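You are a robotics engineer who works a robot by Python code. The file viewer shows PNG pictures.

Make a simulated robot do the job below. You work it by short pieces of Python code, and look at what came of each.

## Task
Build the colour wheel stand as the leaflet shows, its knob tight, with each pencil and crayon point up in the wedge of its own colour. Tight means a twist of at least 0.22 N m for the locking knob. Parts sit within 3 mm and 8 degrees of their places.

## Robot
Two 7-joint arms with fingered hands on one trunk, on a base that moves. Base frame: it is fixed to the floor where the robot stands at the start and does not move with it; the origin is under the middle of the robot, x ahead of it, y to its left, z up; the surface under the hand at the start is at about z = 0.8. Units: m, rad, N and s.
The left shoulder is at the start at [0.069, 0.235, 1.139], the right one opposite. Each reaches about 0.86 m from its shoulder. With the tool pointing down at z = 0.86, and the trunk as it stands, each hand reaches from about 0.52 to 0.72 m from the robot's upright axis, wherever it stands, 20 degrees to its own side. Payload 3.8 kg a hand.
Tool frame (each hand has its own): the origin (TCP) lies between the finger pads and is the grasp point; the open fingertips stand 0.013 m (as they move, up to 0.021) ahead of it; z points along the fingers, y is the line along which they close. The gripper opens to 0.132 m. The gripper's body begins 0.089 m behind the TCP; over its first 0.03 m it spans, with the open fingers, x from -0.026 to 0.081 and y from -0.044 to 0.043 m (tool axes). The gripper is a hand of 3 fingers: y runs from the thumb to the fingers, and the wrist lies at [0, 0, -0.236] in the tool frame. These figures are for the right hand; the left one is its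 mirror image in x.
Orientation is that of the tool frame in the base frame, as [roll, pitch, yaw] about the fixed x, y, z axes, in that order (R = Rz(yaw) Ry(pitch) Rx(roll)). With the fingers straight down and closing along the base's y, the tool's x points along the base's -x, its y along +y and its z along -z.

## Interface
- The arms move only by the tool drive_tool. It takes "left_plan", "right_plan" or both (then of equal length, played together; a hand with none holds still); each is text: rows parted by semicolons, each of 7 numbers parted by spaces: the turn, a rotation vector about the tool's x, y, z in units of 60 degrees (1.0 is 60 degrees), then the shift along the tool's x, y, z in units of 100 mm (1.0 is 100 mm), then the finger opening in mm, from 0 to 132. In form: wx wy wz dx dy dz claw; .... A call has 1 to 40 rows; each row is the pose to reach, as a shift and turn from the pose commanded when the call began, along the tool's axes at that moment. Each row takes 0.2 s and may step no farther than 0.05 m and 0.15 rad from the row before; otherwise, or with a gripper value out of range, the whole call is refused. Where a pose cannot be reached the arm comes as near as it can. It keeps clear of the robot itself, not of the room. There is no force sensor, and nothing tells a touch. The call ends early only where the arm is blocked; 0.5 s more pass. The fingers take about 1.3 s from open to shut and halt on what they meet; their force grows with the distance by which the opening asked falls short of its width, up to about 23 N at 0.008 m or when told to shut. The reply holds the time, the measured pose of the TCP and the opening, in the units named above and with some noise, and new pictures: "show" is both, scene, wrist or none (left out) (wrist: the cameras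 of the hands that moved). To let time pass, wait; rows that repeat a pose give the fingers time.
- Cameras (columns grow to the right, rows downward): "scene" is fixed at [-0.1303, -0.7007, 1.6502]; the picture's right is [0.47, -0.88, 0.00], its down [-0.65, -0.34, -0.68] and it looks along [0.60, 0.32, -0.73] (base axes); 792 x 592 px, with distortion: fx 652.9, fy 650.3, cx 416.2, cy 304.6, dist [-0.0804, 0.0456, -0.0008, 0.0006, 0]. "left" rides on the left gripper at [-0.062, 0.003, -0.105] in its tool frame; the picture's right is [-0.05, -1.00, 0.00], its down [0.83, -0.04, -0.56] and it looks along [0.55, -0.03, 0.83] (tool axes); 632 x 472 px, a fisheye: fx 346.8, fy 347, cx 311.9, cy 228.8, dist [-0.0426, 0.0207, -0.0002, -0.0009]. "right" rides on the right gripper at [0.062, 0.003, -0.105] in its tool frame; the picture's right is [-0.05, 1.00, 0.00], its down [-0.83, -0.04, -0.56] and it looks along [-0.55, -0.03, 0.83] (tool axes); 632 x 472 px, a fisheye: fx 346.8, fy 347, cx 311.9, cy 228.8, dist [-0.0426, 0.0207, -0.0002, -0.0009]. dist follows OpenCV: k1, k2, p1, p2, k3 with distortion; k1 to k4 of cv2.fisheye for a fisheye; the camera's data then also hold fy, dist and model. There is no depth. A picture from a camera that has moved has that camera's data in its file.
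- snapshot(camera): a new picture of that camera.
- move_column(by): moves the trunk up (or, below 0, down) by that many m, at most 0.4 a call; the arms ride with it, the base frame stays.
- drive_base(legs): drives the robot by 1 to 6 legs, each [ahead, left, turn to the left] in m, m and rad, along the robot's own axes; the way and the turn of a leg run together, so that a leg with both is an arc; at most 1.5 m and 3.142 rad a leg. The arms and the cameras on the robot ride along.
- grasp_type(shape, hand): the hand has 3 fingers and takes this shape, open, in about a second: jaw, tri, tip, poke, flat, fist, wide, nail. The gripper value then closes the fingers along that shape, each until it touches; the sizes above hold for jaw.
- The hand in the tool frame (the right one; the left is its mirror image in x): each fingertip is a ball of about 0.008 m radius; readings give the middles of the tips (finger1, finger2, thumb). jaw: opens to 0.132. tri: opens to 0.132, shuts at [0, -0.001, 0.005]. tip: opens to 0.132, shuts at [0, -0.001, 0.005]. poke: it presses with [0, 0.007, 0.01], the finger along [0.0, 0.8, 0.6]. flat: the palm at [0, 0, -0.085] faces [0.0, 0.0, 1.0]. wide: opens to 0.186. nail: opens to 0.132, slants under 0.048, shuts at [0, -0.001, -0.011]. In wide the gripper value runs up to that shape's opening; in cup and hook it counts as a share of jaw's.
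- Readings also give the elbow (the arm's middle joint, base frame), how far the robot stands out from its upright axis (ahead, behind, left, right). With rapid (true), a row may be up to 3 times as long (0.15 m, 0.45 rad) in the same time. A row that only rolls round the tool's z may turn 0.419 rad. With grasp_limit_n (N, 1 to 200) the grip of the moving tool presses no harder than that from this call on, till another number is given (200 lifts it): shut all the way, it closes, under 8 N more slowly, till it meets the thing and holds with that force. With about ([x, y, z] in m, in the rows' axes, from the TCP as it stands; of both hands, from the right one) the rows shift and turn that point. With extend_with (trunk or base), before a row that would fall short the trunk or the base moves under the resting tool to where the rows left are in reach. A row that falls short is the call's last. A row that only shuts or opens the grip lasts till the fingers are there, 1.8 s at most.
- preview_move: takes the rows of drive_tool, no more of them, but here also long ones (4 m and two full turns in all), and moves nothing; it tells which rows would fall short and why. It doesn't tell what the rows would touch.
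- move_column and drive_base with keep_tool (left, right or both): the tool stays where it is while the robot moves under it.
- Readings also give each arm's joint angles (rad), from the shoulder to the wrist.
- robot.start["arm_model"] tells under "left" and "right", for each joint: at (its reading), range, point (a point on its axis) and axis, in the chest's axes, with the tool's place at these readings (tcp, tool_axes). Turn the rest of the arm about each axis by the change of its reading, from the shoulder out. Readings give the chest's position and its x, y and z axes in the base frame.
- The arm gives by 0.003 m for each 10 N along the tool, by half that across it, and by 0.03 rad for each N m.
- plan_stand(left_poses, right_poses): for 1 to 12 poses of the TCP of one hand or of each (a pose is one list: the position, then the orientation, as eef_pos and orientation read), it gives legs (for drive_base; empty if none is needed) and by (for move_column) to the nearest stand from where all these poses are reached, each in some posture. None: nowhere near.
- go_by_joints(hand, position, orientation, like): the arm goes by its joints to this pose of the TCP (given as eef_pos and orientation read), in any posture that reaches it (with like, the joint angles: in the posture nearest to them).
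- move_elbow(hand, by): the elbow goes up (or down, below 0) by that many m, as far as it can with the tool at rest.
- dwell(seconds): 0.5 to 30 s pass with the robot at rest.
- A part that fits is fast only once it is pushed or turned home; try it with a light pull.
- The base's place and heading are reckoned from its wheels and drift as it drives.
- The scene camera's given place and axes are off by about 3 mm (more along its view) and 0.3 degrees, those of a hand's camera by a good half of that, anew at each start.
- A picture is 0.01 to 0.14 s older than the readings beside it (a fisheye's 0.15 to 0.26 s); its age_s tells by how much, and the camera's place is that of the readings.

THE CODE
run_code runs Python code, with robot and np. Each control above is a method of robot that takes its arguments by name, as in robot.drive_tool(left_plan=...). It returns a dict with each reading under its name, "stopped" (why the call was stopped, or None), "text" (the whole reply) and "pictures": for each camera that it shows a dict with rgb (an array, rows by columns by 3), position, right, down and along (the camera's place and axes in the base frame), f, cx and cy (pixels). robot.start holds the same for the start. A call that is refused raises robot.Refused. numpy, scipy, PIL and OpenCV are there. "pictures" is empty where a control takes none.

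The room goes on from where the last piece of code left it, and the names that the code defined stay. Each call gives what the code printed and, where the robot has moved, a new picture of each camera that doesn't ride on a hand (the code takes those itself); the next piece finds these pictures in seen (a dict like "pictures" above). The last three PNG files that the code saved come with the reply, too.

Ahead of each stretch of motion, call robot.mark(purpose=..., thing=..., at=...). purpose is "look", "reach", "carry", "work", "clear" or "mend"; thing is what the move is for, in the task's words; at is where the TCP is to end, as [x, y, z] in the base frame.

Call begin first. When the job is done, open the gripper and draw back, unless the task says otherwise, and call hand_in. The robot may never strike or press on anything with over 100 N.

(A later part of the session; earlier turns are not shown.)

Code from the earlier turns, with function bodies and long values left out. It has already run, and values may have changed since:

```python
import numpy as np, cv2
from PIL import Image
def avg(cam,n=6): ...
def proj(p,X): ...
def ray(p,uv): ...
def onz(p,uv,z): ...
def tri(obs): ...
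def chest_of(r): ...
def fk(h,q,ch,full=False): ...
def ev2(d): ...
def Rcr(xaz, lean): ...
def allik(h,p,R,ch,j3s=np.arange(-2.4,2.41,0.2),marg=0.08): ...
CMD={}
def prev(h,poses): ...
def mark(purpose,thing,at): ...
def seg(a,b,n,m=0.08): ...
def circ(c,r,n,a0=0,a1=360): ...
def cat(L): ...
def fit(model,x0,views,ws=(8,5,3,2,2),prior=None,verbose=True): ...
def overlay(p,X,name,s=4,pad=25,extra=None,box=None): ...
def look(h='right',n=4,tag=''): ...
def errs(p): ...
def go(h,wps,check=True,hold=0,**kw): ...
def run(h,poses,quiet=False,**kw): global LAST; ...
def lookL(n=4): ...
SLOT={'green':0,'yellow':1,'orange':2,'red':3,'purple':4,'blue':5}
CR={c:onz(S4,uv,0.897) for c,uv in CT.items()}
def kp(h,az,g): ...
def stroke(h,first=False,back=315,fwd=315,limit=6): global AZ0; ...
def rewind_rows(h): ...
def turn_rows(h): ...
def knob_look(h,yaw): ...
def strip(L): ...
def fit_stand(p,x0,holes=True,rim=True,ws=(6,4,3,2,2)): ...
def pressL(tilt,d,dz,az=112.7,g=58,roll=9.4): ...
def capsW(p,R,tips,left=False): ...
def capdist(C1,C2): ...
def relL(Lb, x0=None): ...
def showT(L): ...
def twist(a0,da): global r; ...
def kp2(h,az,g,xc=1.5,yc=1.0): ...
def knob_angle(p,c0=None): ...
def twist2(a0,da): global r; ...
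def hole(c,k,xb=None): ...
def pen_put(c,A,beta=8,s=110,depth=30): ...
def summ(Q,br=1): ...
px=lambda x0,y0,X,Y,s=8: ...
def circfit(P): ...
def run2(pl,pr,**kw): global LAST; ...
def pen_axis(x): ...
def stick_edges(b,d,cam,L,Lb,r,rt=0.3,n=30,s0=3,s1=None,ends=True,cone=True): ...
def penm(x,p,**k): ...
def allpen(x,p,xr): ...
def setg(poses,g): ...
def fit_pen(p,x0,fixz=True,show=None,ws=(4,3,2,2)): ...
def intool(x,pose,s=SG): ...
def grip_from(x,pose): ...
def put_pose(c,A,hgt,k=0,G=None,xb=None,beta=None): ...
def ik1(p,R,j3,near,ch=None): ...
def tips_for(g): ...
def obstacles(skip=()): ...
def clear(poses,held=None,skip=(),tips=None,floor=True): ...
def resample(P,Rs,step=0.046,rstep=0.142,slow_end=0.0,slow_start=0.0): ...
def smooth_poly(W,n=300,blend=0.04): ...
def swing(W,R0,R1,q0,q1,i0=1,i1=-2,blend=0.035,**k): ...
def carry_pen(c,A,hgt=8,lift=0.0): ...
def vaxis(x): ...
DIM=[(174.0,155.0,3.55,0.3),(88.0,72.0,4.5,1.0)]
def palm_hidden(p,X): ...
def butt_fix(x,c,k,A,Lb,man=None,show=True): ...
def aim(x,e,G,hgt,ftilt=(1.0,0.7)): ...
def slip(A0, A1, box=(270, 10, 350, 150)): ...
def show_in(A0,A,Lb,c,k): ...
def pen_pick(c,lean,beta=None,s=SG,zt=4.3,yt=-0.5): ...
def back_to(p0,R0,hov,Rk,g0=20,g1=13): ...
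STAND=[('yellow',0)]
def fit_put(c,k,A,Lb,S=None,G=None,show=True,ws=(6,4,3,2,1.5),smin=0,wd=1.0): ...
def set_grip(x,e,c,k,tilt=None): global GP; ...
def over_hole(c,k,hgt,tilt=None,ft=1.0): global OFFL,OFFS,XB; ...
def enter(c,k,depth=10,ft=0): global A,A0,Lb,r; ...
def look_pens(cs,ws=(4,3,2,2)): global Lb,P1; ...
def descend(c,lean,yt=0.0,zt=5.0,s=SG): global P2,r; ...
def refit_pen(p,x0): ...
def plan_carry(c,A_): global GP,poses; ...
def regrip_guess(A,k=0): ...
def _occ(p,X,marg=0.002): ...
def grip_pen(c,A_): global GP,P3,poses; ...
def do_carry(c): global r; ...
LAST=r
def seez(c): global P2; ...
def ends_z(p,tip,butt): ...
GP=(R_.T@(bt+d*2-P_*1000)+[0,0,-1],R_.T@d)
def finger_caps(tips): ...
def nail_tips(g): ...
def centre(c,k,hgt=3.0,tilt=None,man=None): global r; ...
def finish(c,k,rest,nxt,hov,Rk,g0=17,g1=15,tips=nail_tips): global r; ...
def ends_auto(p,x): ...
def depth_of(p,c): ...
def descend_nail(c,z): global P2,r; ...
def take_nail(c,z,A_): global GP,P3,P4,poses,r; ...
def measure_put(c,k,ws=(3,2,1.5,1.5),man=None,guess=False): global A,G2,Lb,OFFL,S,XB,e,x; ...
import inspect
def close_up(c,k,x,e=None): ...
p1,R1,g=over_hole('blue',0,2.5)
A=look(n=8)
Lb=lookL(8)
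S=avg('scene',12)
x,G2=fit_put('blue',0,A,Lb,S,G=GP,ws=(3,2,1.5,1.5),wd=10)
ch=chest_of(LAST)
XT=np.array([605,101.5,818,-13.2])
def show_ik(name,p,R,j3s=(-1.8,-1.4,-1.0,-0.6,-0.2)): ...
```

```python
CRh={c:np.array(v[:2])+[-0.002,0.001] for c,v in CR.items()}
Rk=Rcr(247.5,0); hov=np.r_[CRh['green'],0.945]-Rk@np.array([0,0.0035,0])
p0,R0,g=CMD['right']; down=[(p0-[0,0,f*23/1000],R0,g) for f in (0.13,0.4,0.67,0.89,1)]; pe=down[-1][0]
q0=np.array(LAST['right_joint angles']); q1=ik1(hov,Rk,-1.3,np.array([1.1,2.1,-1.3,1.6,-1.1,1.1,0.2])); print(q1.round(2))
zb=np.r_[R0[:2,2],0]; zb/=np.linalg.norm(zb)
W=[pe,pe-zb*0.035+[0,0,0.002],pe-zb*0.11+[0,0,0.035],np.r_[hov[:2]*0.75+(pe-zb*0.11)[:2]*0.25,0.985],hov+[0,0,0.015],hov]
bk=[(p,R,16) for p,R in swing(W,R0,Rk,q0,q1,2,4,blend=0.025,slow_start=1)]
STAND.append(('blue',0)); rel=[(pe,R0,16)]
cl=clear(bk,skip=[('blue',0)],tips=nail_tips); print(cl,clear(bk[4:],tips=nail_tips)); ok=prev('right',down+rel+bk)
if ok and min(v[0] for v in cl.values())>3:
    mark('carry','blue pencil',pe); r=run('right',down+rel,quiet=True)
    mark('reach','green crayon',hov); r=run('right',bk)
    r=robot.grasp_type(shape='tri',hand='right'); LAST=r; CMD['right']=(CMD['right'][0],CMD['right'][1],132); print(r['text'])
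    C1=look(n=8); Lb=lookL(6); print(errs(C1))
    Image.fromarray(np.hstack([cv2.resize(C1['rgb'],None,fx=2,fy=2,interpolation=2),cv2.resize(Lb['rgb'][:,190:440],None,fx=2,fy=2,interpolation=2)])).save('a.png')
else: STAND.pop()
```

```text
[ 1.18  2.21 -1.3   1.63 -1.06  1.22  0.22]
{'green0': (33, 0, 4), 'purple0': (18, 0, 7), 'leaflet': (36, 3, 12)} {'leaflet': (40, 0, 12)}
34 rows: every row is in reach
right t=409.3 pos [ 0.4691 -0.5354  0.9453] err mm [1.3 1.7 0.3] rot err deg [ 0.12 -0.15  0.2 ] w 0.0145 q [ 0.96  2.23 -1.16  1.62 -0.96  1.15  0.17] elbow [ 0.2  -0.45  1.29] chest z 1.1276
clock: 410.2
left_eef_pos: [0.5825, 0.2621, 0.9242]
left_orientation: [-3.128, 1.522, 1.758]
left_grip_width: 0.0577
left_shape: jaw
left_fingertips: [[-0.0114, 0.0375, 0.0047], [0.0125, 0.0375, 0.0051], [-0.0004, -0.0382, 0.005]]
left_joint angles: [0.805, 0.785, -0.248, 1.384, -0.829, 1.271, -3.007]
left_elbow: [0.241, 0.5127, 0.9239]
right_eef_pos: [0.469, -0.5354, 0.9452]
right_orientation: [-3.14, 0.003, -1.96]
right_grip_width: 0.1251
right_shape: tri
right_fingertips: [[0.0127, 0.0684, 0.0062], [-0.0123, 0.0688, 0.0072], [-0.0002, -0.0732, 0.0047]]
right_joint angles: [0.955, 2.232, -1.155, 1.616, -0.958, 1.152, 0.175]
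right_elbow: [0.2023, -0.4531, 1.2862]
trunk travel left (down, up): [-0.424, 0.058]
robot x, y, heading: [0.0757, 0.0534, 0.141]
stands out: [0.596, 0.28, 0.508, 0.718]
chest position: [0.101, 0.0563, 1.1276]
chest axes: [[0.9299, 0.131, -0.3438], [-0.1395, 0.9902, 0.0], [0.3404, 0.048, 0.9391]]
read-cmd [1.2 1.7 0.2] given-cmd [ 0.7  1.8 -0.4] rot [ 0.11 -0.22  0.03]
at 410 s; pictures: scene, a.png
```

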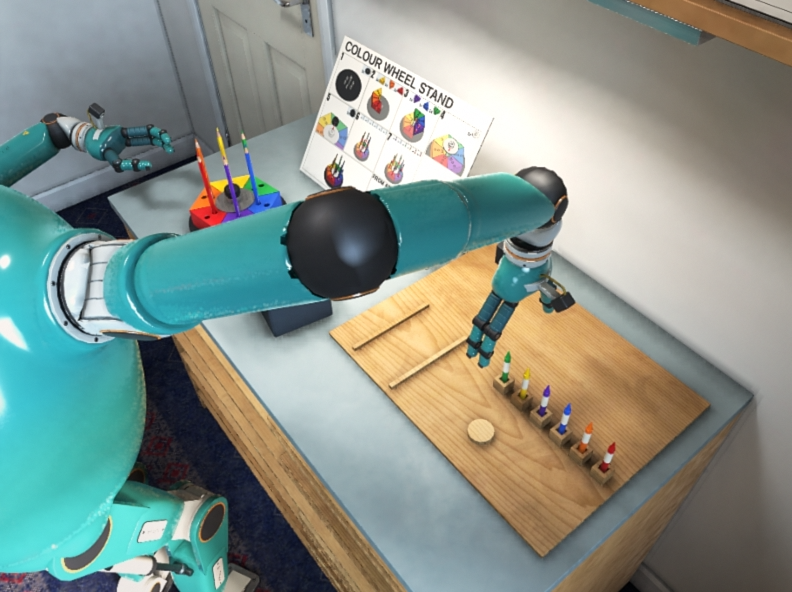

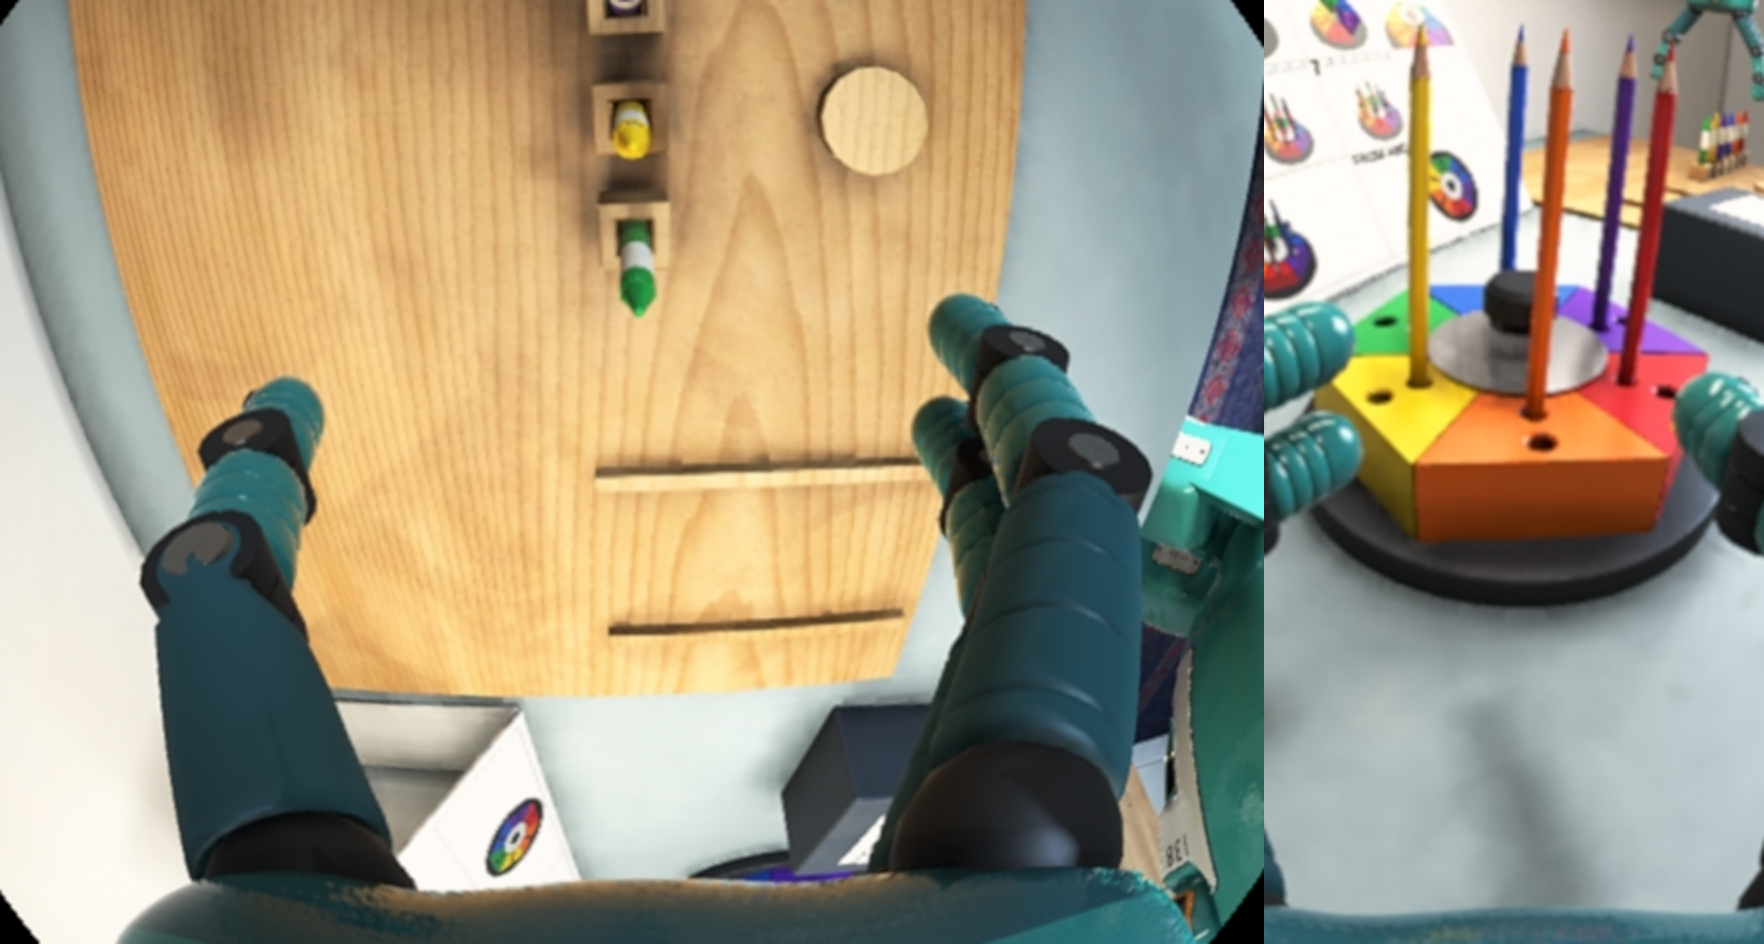

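```python
C1=look(n=12); S6=avg('scene',16)
Image.fromarray(np.hstack([cv2.resize(C1['rgb'][30:170,280:355],None,fx=7,fy=7,interpolation=2),cv2.resize(S6['rgb'][345:443,488:588],None,fx=10,fy=10,interpolation=2)])).save('b.png')
```

```text
at 410 s; pictures: b.png
```

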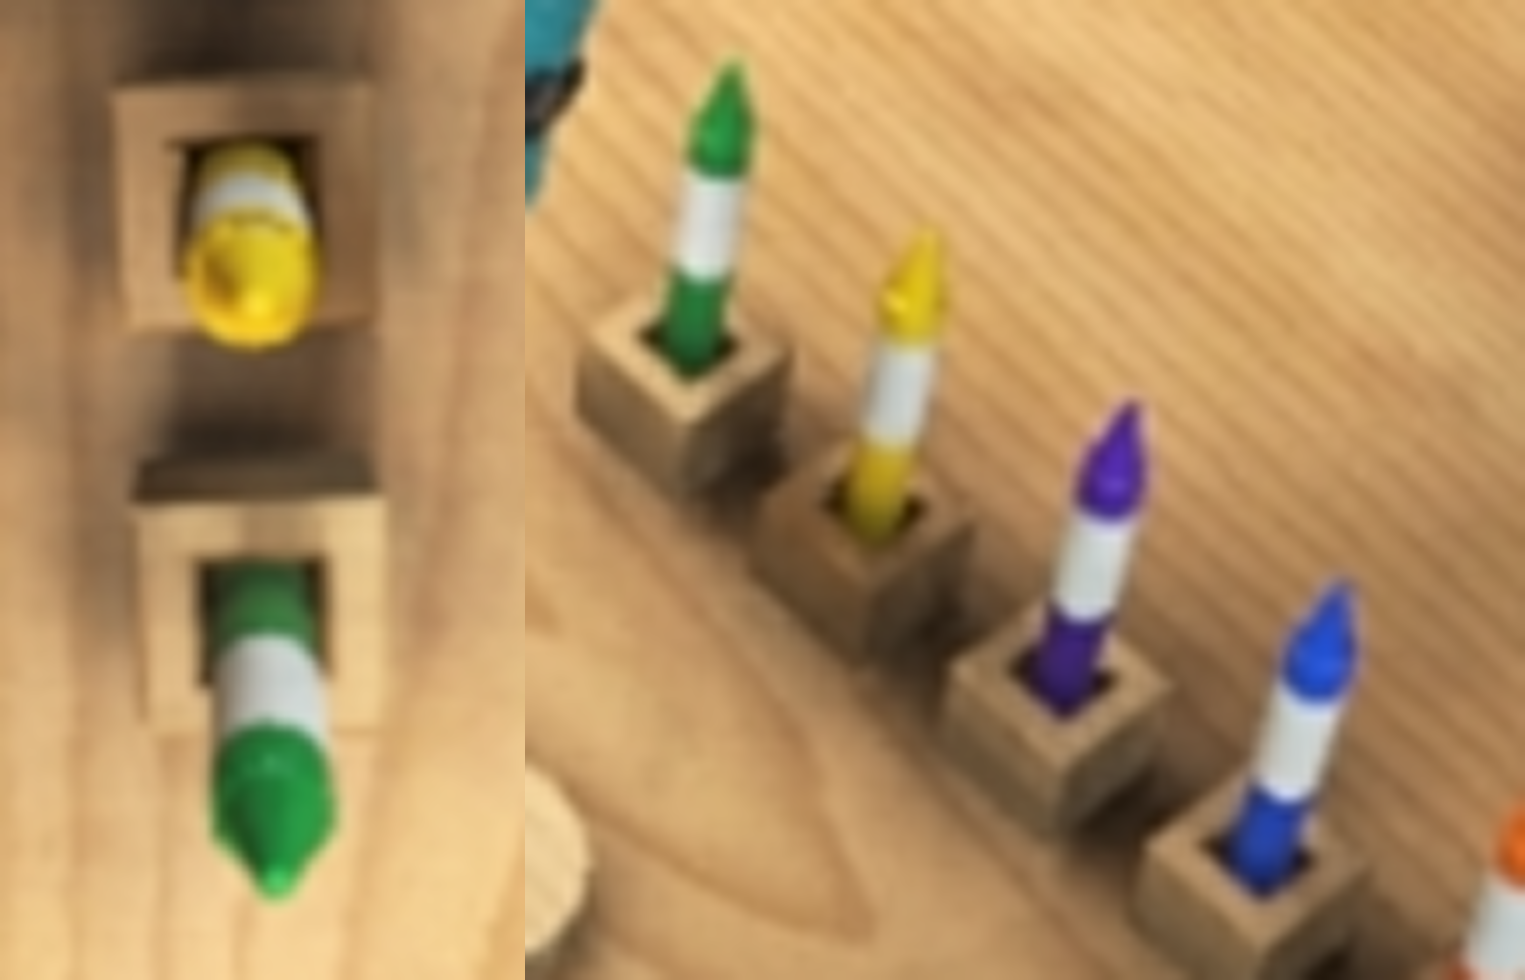

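```python
def cr_edges(b,d,cam,L=88,Lc=74,r=4.5,rt=1.2,bands=(36,62),s0=26):
    v=b+d*60-cam*1000; s=np.cross(d,v); s/=np.linalg.norm(s); w=np.cross(s,d); out=[]
    for k in (1,-1):
        out.append(seg(b+d*s0+k*r*s,b+d*Lc+k*r*s,16,0))
        out.append(seg(b+d*(Lc+2)+k*(r-(r-rt)*2/(L-Lc))*s,b+d*(L-1.5)+k*(rt+0.3)*s,5,0.05))
    for sb in bands:
        for ph in (-45,-20,0,20,45):
            c,sn=np.cos(np.radians(ph)),np.sin(np.radians(ph)); out.append((np.array([b+d*sb+r*(-c*w+sn*s)]),np.array([sn*w+c*s])))
    for ph in (-25,0,25):
        c,sn=np.cos(np.radians(ph)),np.sin(np.radians(ph)); vv=v/np.linalg.norm(v); up=d-vv*(d@vv); up/=np.linalg.norm(up)
        out.append((np.array([b+d*(L-rt)+rt*(c*up+sn*s)]),np.array([-sn*up+c*s])))
    X,T=cat(out); return X/1000,T
# hand-picked points
pS=lambda u,v:(488+(u-525)/10-0.5,345+v/10-0.5); pC=lambda u,v:(280+u/7-0.5,30+v/7-0.5)
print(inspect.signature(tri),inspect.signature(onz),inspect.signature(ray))
cam=S6['position']
for c,tip,b1,b0,ho in (('green',(735,62),(714,178),(700,281),(690,345)),('yellow',(930,228),(905,346),(889,448),(875,510)),('purple',(1133,400),(1103,521),(1083,621),(1063,680)),('blue',(1343,578),(1312,702),(1280,802),(1259,858))):
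    P=np.array(CR[c][:2]); out=[]
    for q,rr in ((tip,0),(b1,0.0045),(b0,0.0045),(ho,0)):
        u=np.array(pS(*q)); zs=np.arange(0.80,0.92,0.0001); toc=cam[:2]-P; toc/=np.linalg.norm(toc)
        pr=proj(S6,np.c_[np.tile(P+toc*rr,(len(zs),1)),zs]); i=np.argmin(abs(pr[:,1]-u[1])); out.append((round(zs[i],4),round(pr[i,0]-u[0],2)))
    print(c,out)
P=CRh['green']; cam=C1['position']
for nm,q,rr in (('tip',(275,880),0),('band top',(268,724),0.0045),('band bottom',(265,635),0.0045),('holder',(263,617),0)):
    u=np.array(pC(*q)); zs=np.arange(0.80,0.92,0.0001); toc=cam[:2]-P; toc/=np.linalg.norm(toc)
    pr=proj(C1,np.c_[np.tile(P+toc*rr,(len(zs),1)),zs]); i=np.argmin(abs(pr[:,1]-u[1])); print(nm,round(zs[i],4),round(pr[i,0]-u[0],2))
```

```text
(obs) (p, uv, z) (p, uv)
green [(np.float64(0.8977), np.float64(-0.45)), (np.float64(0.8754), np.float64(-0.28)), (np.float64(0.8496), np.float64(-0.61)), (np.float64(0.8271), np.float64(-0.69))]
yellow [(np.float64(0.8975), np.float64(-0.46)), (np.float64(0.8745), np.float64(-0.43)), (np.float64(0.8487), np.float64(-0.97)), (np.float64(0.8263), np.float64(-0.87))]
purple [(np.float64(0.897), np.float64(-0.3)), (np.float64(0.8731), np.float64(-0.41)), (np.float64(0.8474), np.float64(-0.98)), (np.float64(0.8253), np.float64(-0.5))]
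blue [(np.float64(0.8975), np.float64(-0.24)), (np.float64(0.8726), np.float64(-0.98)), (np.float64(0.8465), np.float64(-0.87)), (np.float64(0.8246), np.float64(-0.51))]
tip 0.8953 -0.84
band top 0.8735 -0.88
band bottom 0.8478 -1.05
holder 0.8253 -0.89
at 410 s; pictures: none, as the robot has not moved
```

```python
p0,Rk,_=CMD['right']
pk=np.r_[CRh['green'],0.8812]+Rk@np.array([0,0.00045-0.0035,0])
mark('reach','green crayon',pk)
rows=[(p0+(pk-p0)*f,Rk,g) for f,g in ((0.05,110),(0.14,88),(0.27,66),(0.42,46),(0.58,30),(0.74,22),(0.87,22),(0.96,22),(1,22),(1,22))]
r=run('right',rows); print(r['right_fingertips'],r['right_grip_width'])
C2=look(n=10); print(errs(C2))
def fit_cr(views,x0,free=(0,1),ws=(4,3,2,1.5),dim=None,**k):
    """x: butt xyz, tilt x,y (deg), radius, cone start, band0, band1, L"""
    x0=np.array(x0,float); free=list(free)
    def full(y): x=x0.copy(); x[free]=y; return x
    def mod(y,p,yr):
        x=full(y); b,d=vaxis(x[:5]); return cr_edges(b,d,p['position'],x[9],x[6],x[5],1.2,x[7:9],**k)
    y=fit(mod,x0[free],views,ws=ws,prior=lambda y:(y-x0[free])*0.05); return full(y),[mod(y,p,y)[0] for p in views]
x0=np.r_[CRh['green']*1000,809,0,0,4.5,73,39,64.5,87]
xc,E=fit_cr([C2],x0,free=(0,1,5,6,7,8,9)); print(xc.round(2))
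b,d=vaxis(xc[:5]); P_,R_,_=CMD['right']; print('in tool at contact level',(R_.T@(b+d*68-P_*1000)).round(2))
overlay(C2,E[0],'a.png',5,box=(230,90,410,290))
```

```text
right t=412.8 pos [ 0.4685 -0.5357  0.8814] err mm [1.1 1.2 0.2] rot err deg [ 0.12 -0.15  0.2 ] w 0.0261 q [ 0.9   2.15 -1.23  1.64 -0.99  0.99  0.19] elbow [ 0.22 -0.46  1.27] chest z 1.1276
[[0.0127, 0.0173, 0.0053], [-0.0122, 0.0178, 0.0054], [0.0001, -0.0242, 0.0041]] 0.0261
read-cmd [1.1 1.2 0.2] given-cmd [-0.1  1.3  0.4] rot [ 0.16 -0.31  0.06]
  fit n=50 med|r|=0.18 px, >1px: 2
[ 465.38 -533.75  809.      0.      0.      4.94   69.75   37.84   63.45   87.07]
in tool at contact level [-2.13  3.05  4.2 ]
at 413 s; pictures: scene, a.png
```

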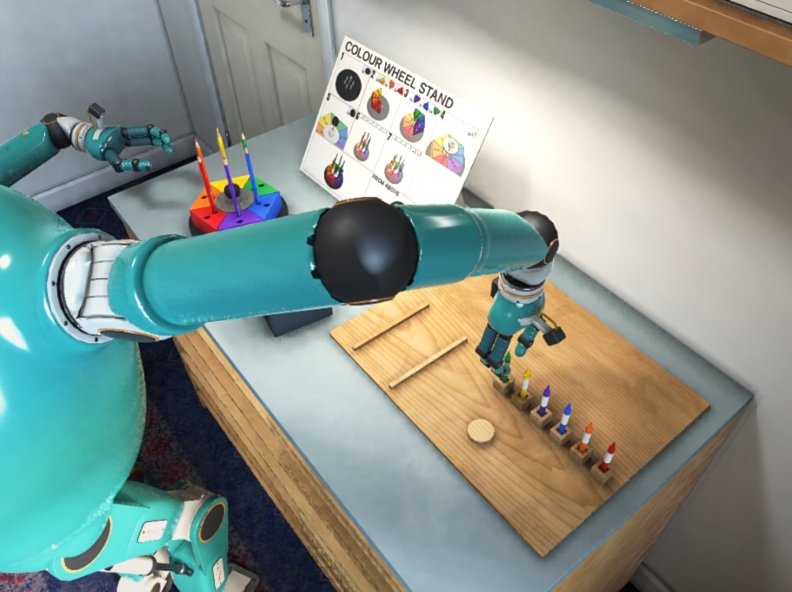

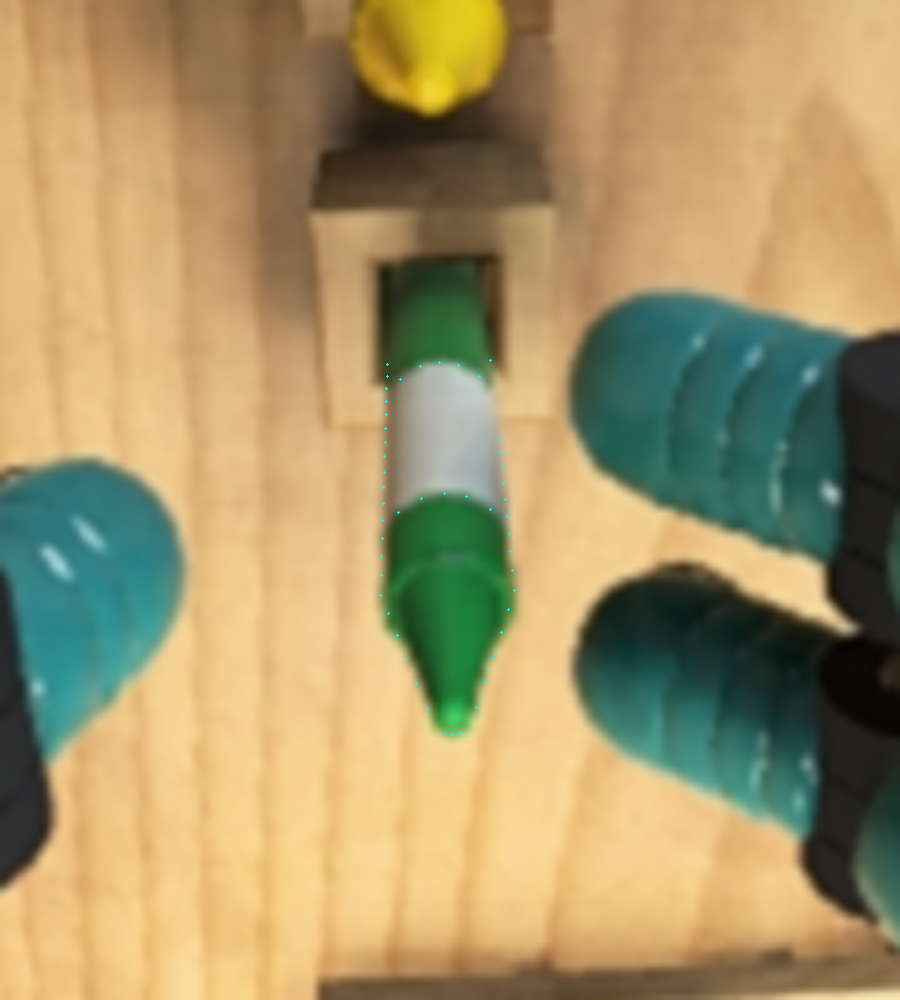

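```python
def cr_edges(b,d,cam,L=88,Lc=74,r=4.5,rt=1.2,bands=(36,62),s0=24,rc=3.7,butt=False):
    v=b+d*60-cam*1000; s=np.cross(d,v); s/=np.linalg.norm(s); w=np.cross(s,d); out=[]
    for k in (1,-1):
        out.append(seg(b+d*s0+k*r*s,b+d*(Lc-0.8)+k*r*s,18,0))
        f=np.array([0.5,0.88]); out.append(seg(b+d*(Lc+(L-Lc)*f[0])+k*(rc+(rt-rc)*f[0])*s,b+d*(Lc+(L-Lc)*f[1])+k*(rc+(rt-rc)*f[1])*s,4,0))
        for ph in (25,45):
            c,sn=np.cos(np.radians(ph)),np.sin(np.radians(ph)); out.append((np.array([b+d*(Lc-0.3)+(r-0.15)*(k*c*s+sn*w)]),np.array([-k*sn*s+c*w])))
    for sb in list(bands)+([0] if butt else []):
        for ph in (-45,-20,0,20,45):
            c,sn=np.cos(np.radians(ph)),np.sin(np.radians(ph)); out.append((np.array([b+d*sb+r*(-c*w+sn*s)]),np.array([sn*w+c*s])))
    for ph in (-25,0,25):
        c,sn=np.cos(np.radians(ph)),np.sin(np.radians(ph)); vv=v/np.linalg.norm(v); up=d-vv*(d@vv); up/=np.linalg.norm(up)
        out.append((np.array([b+d*(L-rt)+rt*(c*up+sn*s)]),np.array([-sn*up+c*s])))
    X,T=cat(out); return X/1000,T
x0=np.r_[465.3,-533.8,809,0,0,4.6,72.5,37.8,63.4,87]
xc,E=fit_cr([C1,C2],x0,free=(0,1,5,6,7,8,9),ws=(3,2,1.5,1.5)); print(xc.round(2))
b,d=vaxis(xc[:5]); print('in tool at contact level',(R_.T@(b+d*68-P_*1000)).round(2))
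xc2,E2=fit_cr([C1,C2],xc,free=(0,1,3,4,5,6,7,8,9),ws=(2,1.5,1.5)); print(xc2.round(2))
b,d=vaxis(xc2[:5]); print('in tool at contact level',(R_.T@(b+d*68-P_*1000)).round(2))
tp=np.array(C2['tips']); ex=np.vstack([circ((P_+R_@t)*1000,8,16)[0] for t in tp])/1000
Image.fromarray(np.hstack([overlay(C1,E[0],None,10,box=(295,80,345,180)),overlay(C2,E[1],None,5,box=(220,90,410,290),extra=ex)])).save('a.png')
```

```text
fit n=114 med|r|=0.38 px, >1px: 25
[ 463.71 -537.59  809.      0.      0.      4.61   78.86   47.02   71.03   93.  ]
in tool at contact level [2.05 3.12 4.2 ]
  fit n=119 med|r|=0.33 px, >1px: 17
[ 463.68 -539.19  809.     -0.09    1.11    4.6    79.27   48.57   71.47   92.87]
in tool at contact level [2.36 3.14 4.21]
at 413 s; pictures: a.png
```

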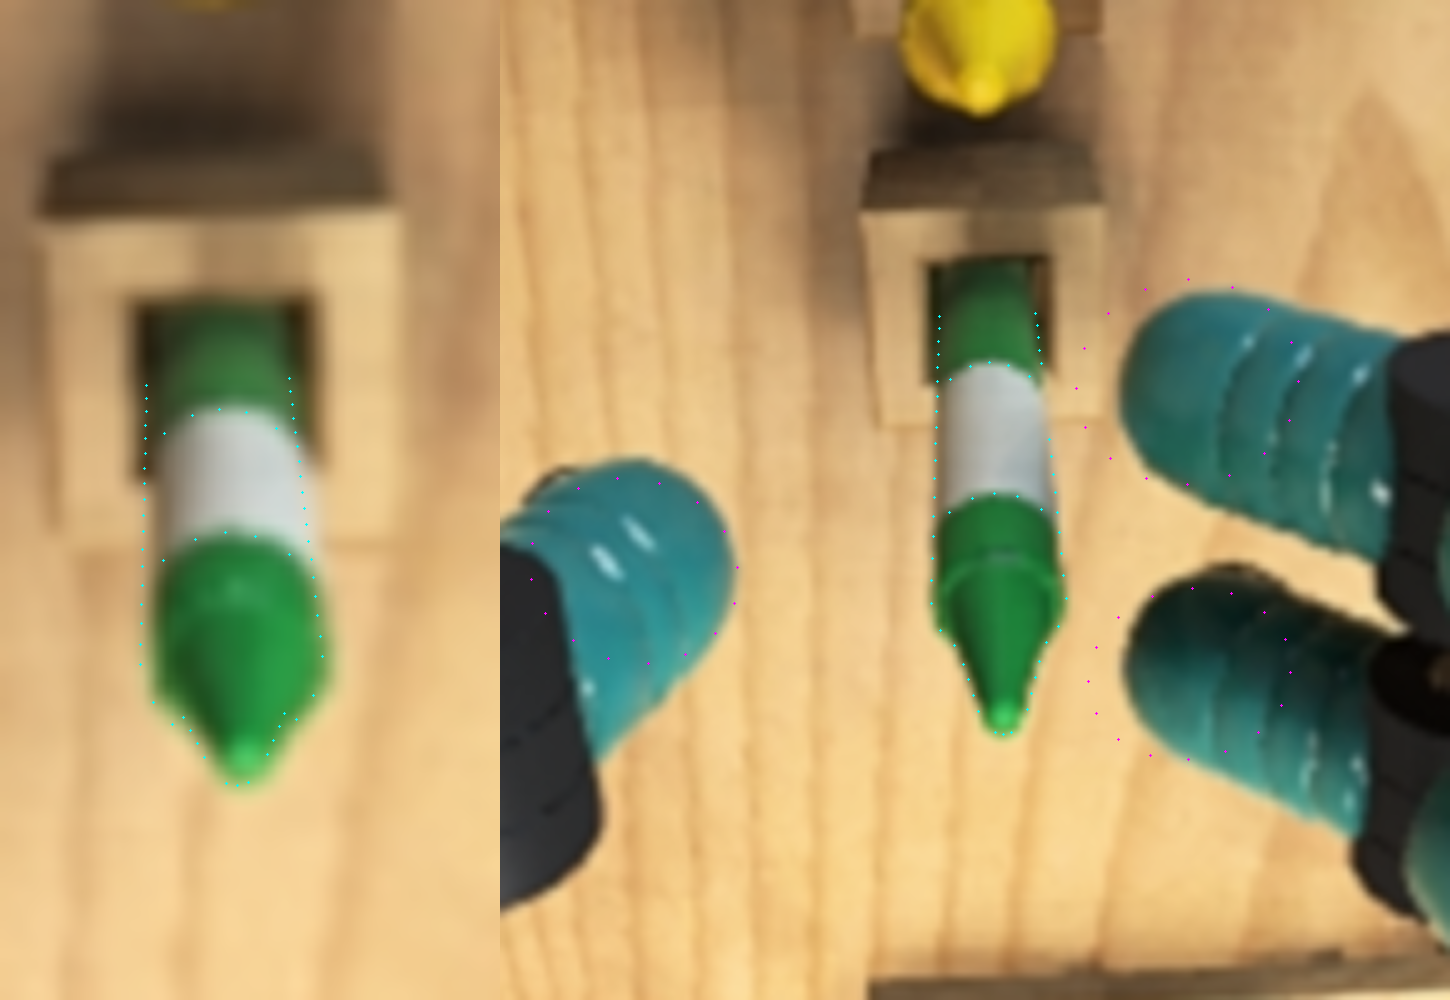

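```python
pk=P_+R_@np.array([0.0018,0,0])+[0,0,0.0045]
mark('reach','green crayon',pk)
r=run('right',[(pk,Rk,22),(pk,Rk,0)],grasp_limit_n=4); print(r['right_fingertips'],r['right_grip_width'])
C3=look(n=8); print(errs(C3))
def side(ps,box=(220,60,410,290),s=4,name='a.png'): Image.fromarray(np.hstack([cv2.resize(p['rgb'][box[1]:box[3],box[0]:box[2]],None,fx=s,fy=s,interpolation=2) for p in ps])).save(name)
side([C2,C3])
```

```text
right t=414.5 pos [ 0.469  -0.537   0.8856] err mm [ 2.3  1.6 -0.1] rot err deg [ 0.1 -0.2  0.2] w 0.0 q [ 0.9   2.15 -1.23  1.63 -0.98  1.    0.18] elbow [ 0.22 -0.46  1.27] chest z 1.1276
[[0.0127, 0.0059, 0.005], [-0.0124, 0.0051, 0.0054], [-0.0003, -0.0089, 0.0028]] 0.0
read-cmd [ 2.3  1.6 -0.1] given-cmd [ 0.3  0.6 -0.8] rot [ 0.07 -0.2  -0.07]
at 414 s; pictures: scene, a.png
```

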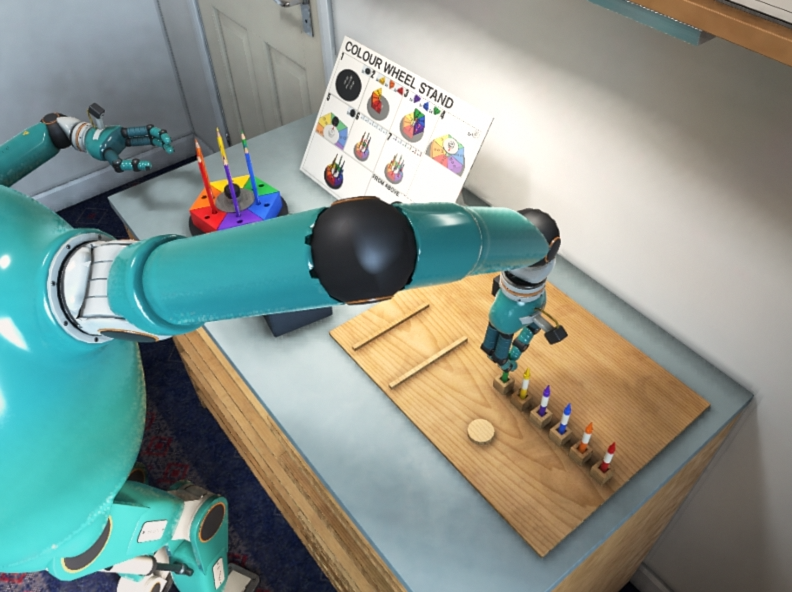

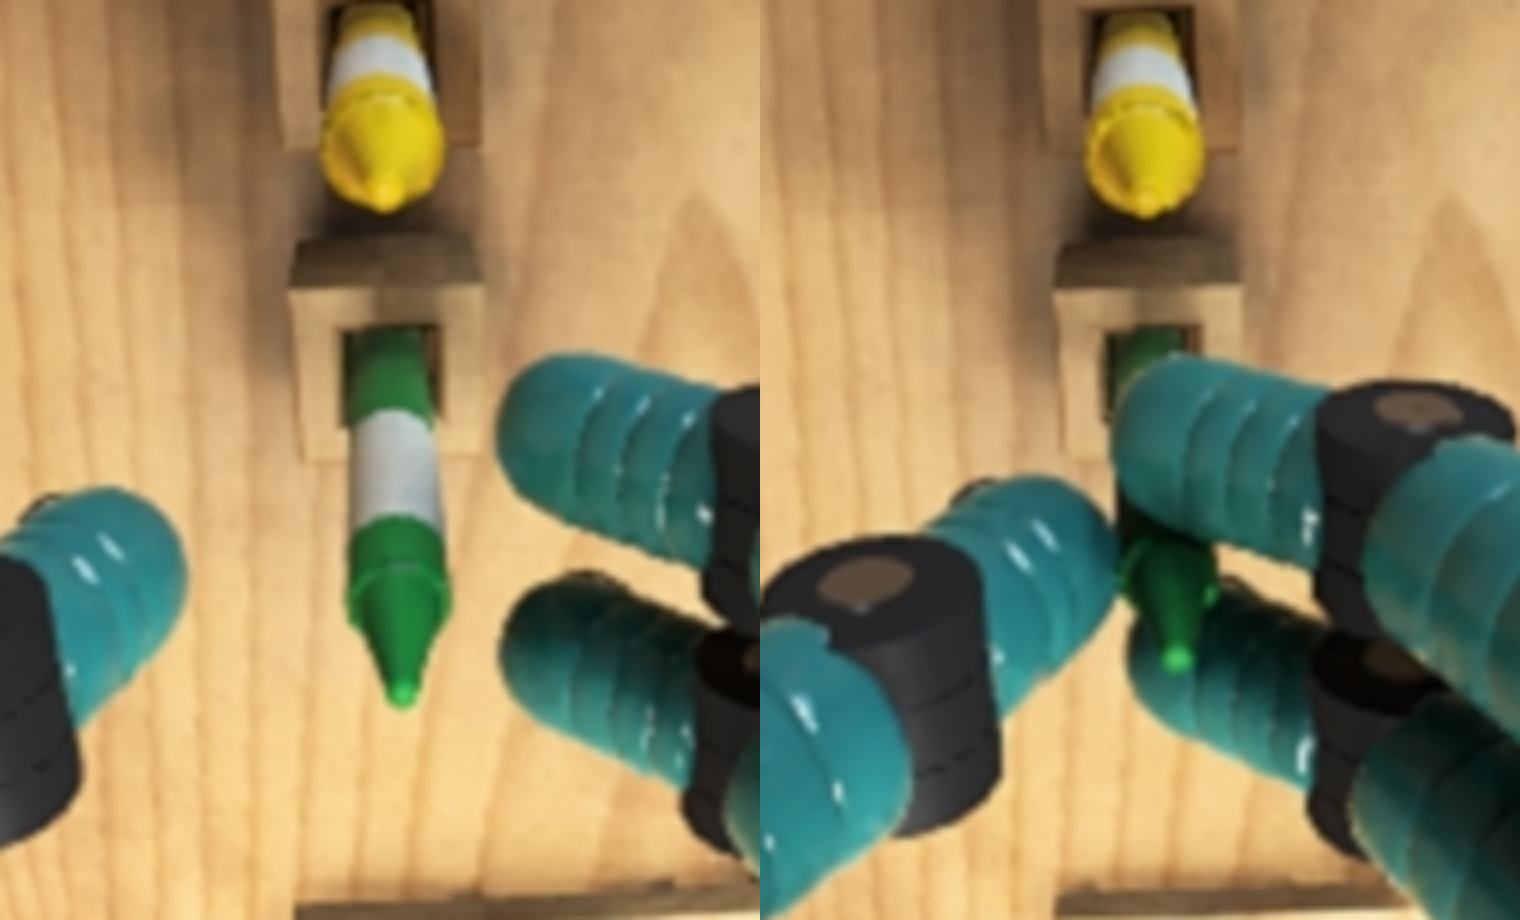

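```python
mark('carry','green crayon',pk+[0,0,0.011])
r=run('right',[(pk+[0,0,h_/1000],Rk,0) for h_ in (3,8,11,11,11)]); print(r['right_fingertips'],r['right_grip_width'])
C4=look(n=8); print(errs(C4)); side([C3,C4])
```

```text
right t=415.6 pos [ 0.4668 -0.5383  0.8962] err mm [ 0.1  0.3 -0.5] rot err deg [ 0.1 -0.2  0.2] w 0.0 q [ 0.9   2.17 -1.21  1.63 -0.97  1.02  0.18] elbow [ 0.21 -0.46  1.27] chest z 1.1276
[[0.012, 0.004, 0.0044], [-0.0117, 0.0046, 0.0039], [-0.0007, -0.0071, 0.0035]] 0.0
read-cmd [ 0.1  0.3 -0.5] given-cmd [-0.3  2.1 -0.5] rot [ 0.12 -0.27  0.02]
at 416 s; pictures: scene, a.png
```

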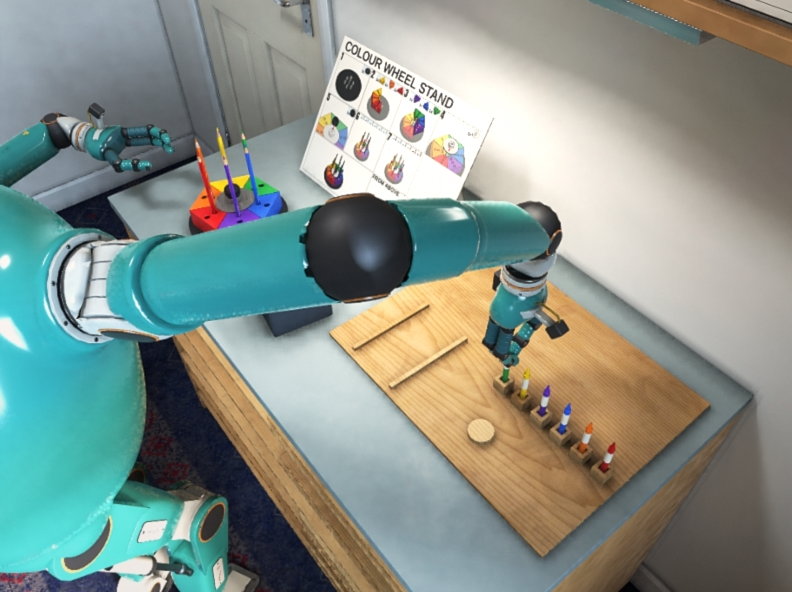

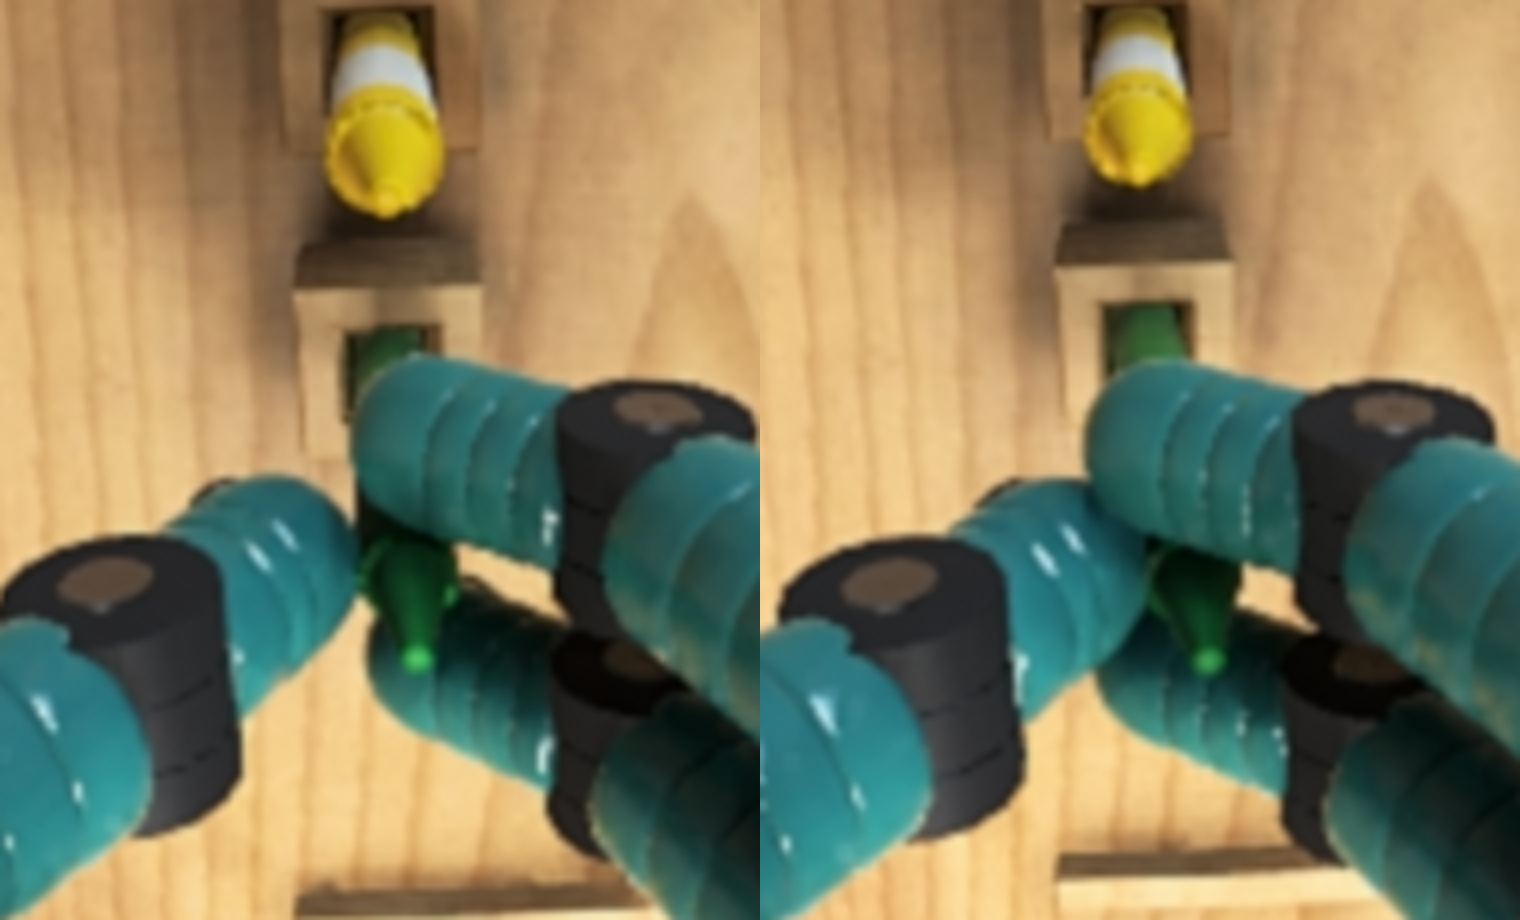

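```python
mark('carry','green crayon',pk+[0,0,0.03])
r=run('right',[(pk+[0,0,h_/1000],Rk,0) for h_ in (15,22,28,30,30,30)]); print(r['right_fingertips'],r['right_grip_width'])
C5=look(n=8); print(errs(C5)); S7=avg('scene',8)
Image.fromarray(np.hstack([cv2.resize(p['rgb'][60:290,240:390],None,fx=4,fy=4,interpolation=2) for p in (C4,C5)]+[cv2.resize(S7['rgb'][310:402,470:545],None,fx=10,fy=10,interpolation=2)])).save('a.png')
```

```text
right t=416.9 pos [ 0.4679 -0.5367  0.9154] err mm [ 1.2  1.9 -0.3] rot err deg [ 0.12 -0.15  0.2 ] w 0.0 q [ 0.96  2.2  -1.22  1.63 -0.98  1.08  0.18] elbow [ 0.21 -0.46  1.28] chest z 1.1279
[[0.012, 0.004, 0.0044], [-0.0117, 0.0046, 0.0039], [-0.0007, -0.0071, 0.0035]] 0.0
read-cmd [ 1.2  1.9 -0.3] given-cmd [-1.2  2.8 -0.2] rot [ 0.14 -0.21  0.03]
at 417 s; pictures: scene, a.png
```

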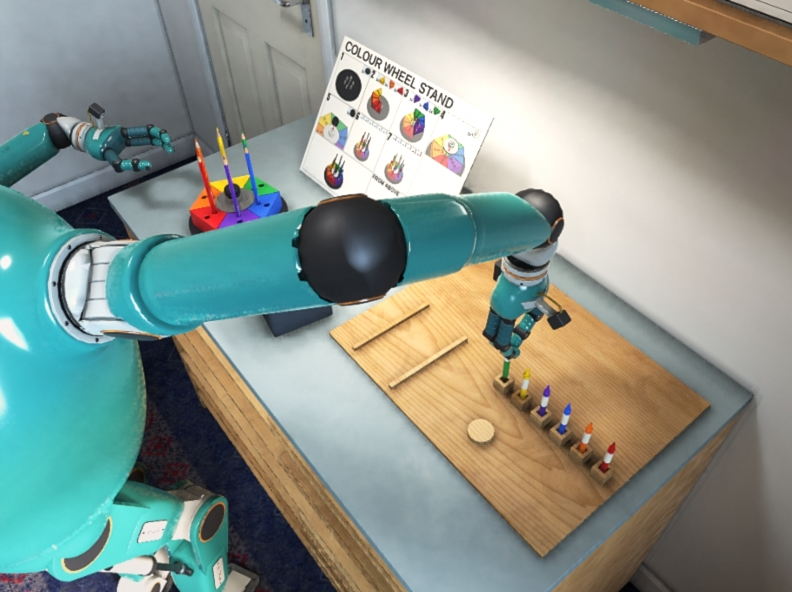

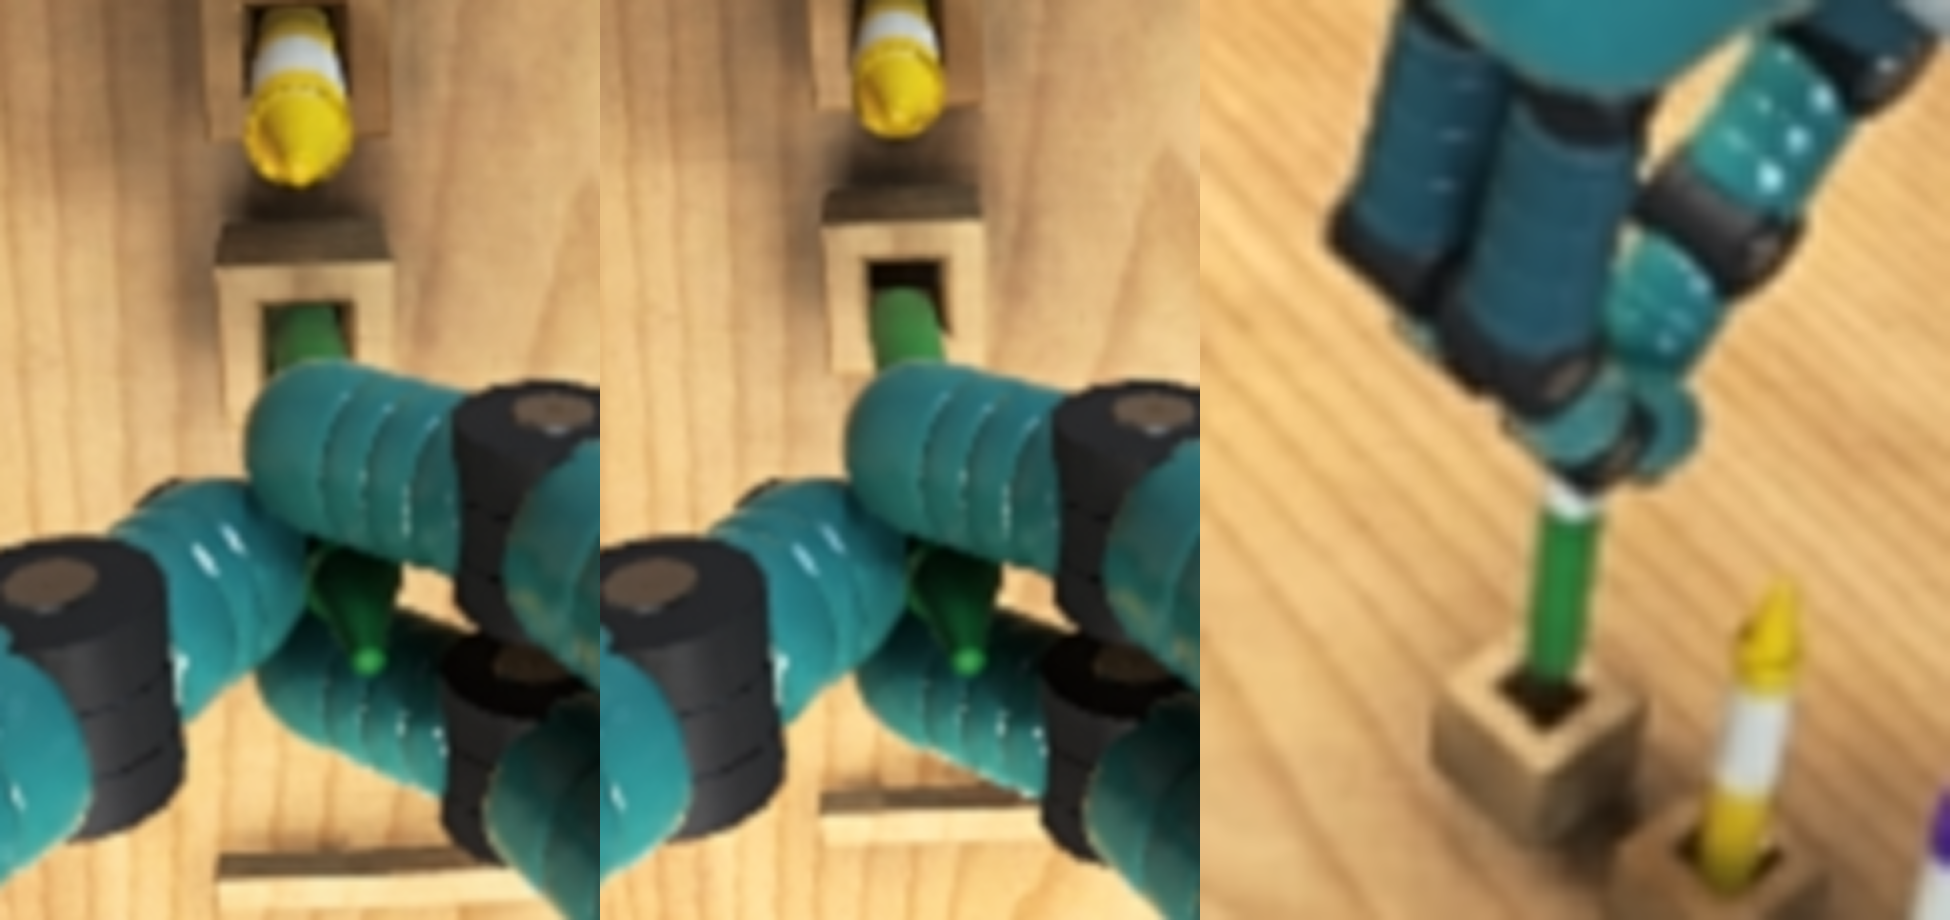

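```python
CL,CS,CRr=90.,76.5,4.6; DIM[1]=(CL,CS,CRr,1.2)
def held_axis(g):
    """g: x,y at the contact level (tool z=4.5), s of that level, tilt x, tilt y -> butt, dir in the tool frame"""
    d=np.array([np.tan(np.radians(g[3])),np.tan(np.radians(g[4])),-1.]); d/=np.linalg.norm(d)
    return np.array([g[0],g[1],4.5])-d*g[2],d
def held_edges(b,d,cam,butt=True,s0=2):
    v=b+d*20-cam*1000; s=np.cross(d,v); s/=np.linalg.norm(s); w=np.cross(s,d); out=[]
    for k in (1,-1): out.append(seg(b+d*s0+k*CRr*s,b+d*24+k*CRr*s,8,0))
    if butt:
        for ph in (-50,-25,0,25,50):
            c,sn=np.cos(np.radians(ph)),np.sin(np.radians(ph)); out.append((np.array([b+(CRr-0.15)*(-c*w+sn*s)]),np.array([sn*w+c*s])))
    X,T=cat(out); return X/1000,T
def tip_px(p,near,w=5):
    im=p['rgb'].astype(float).sum(2); u,v=np.round(near).astype(int); a=cv2.GaussianBlur(im,(0,0),1.3)[v-w:v+w+1,u-w:u+w+1]
    j,i=np.unravel_index(a.argmax(),a.shape); return np.array([u-w+i,v-w+j],float)
def fit_held(p,tip,g0,ws=(5,3,2,1.5),name='a.png'):
    P_,R_=p['tool']; p=dict(p,caps=[]); g0=np.array(g0,float)
    def W(g): b,d=held_axis(g); return P_*1000+R_@b,R_@d
    def pr(g):
        b,d=W(g); return np.r_[(proj(p,((b+d*(CL-1.0))/1000)[None])[0]-tip)*2,g[0]*8,(g[1:]-g0[1:])*0.02]
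    g=fit(lambda g,p,gr:held_edges(*W(g),p['position']),g0,[p],ws=ws,prior=pr)
    b,d=W(g); overlay(p,held_edges(b,d,p['position'])[0],name,6,box=(280,110,370,245),extra=((b+d*(CL-1))/1000)[None]); return g
gh=fit_held(C5,np.array([331.6,224.5]),[0,5.5,71,0,3.5]); print(gh.round(2)); GP=held_axis(gh); print(GP)
```

```text
fit n=21 med|r|=0.20 px, >1px: 3
[ 0.    6.04 72.04  0.38  3.16]
(array([-0.4731,  2.0699, 76.4322]), array([ 0.0066,  0.0552, -0.9985]))
at 417 s; pictures: a.png
```

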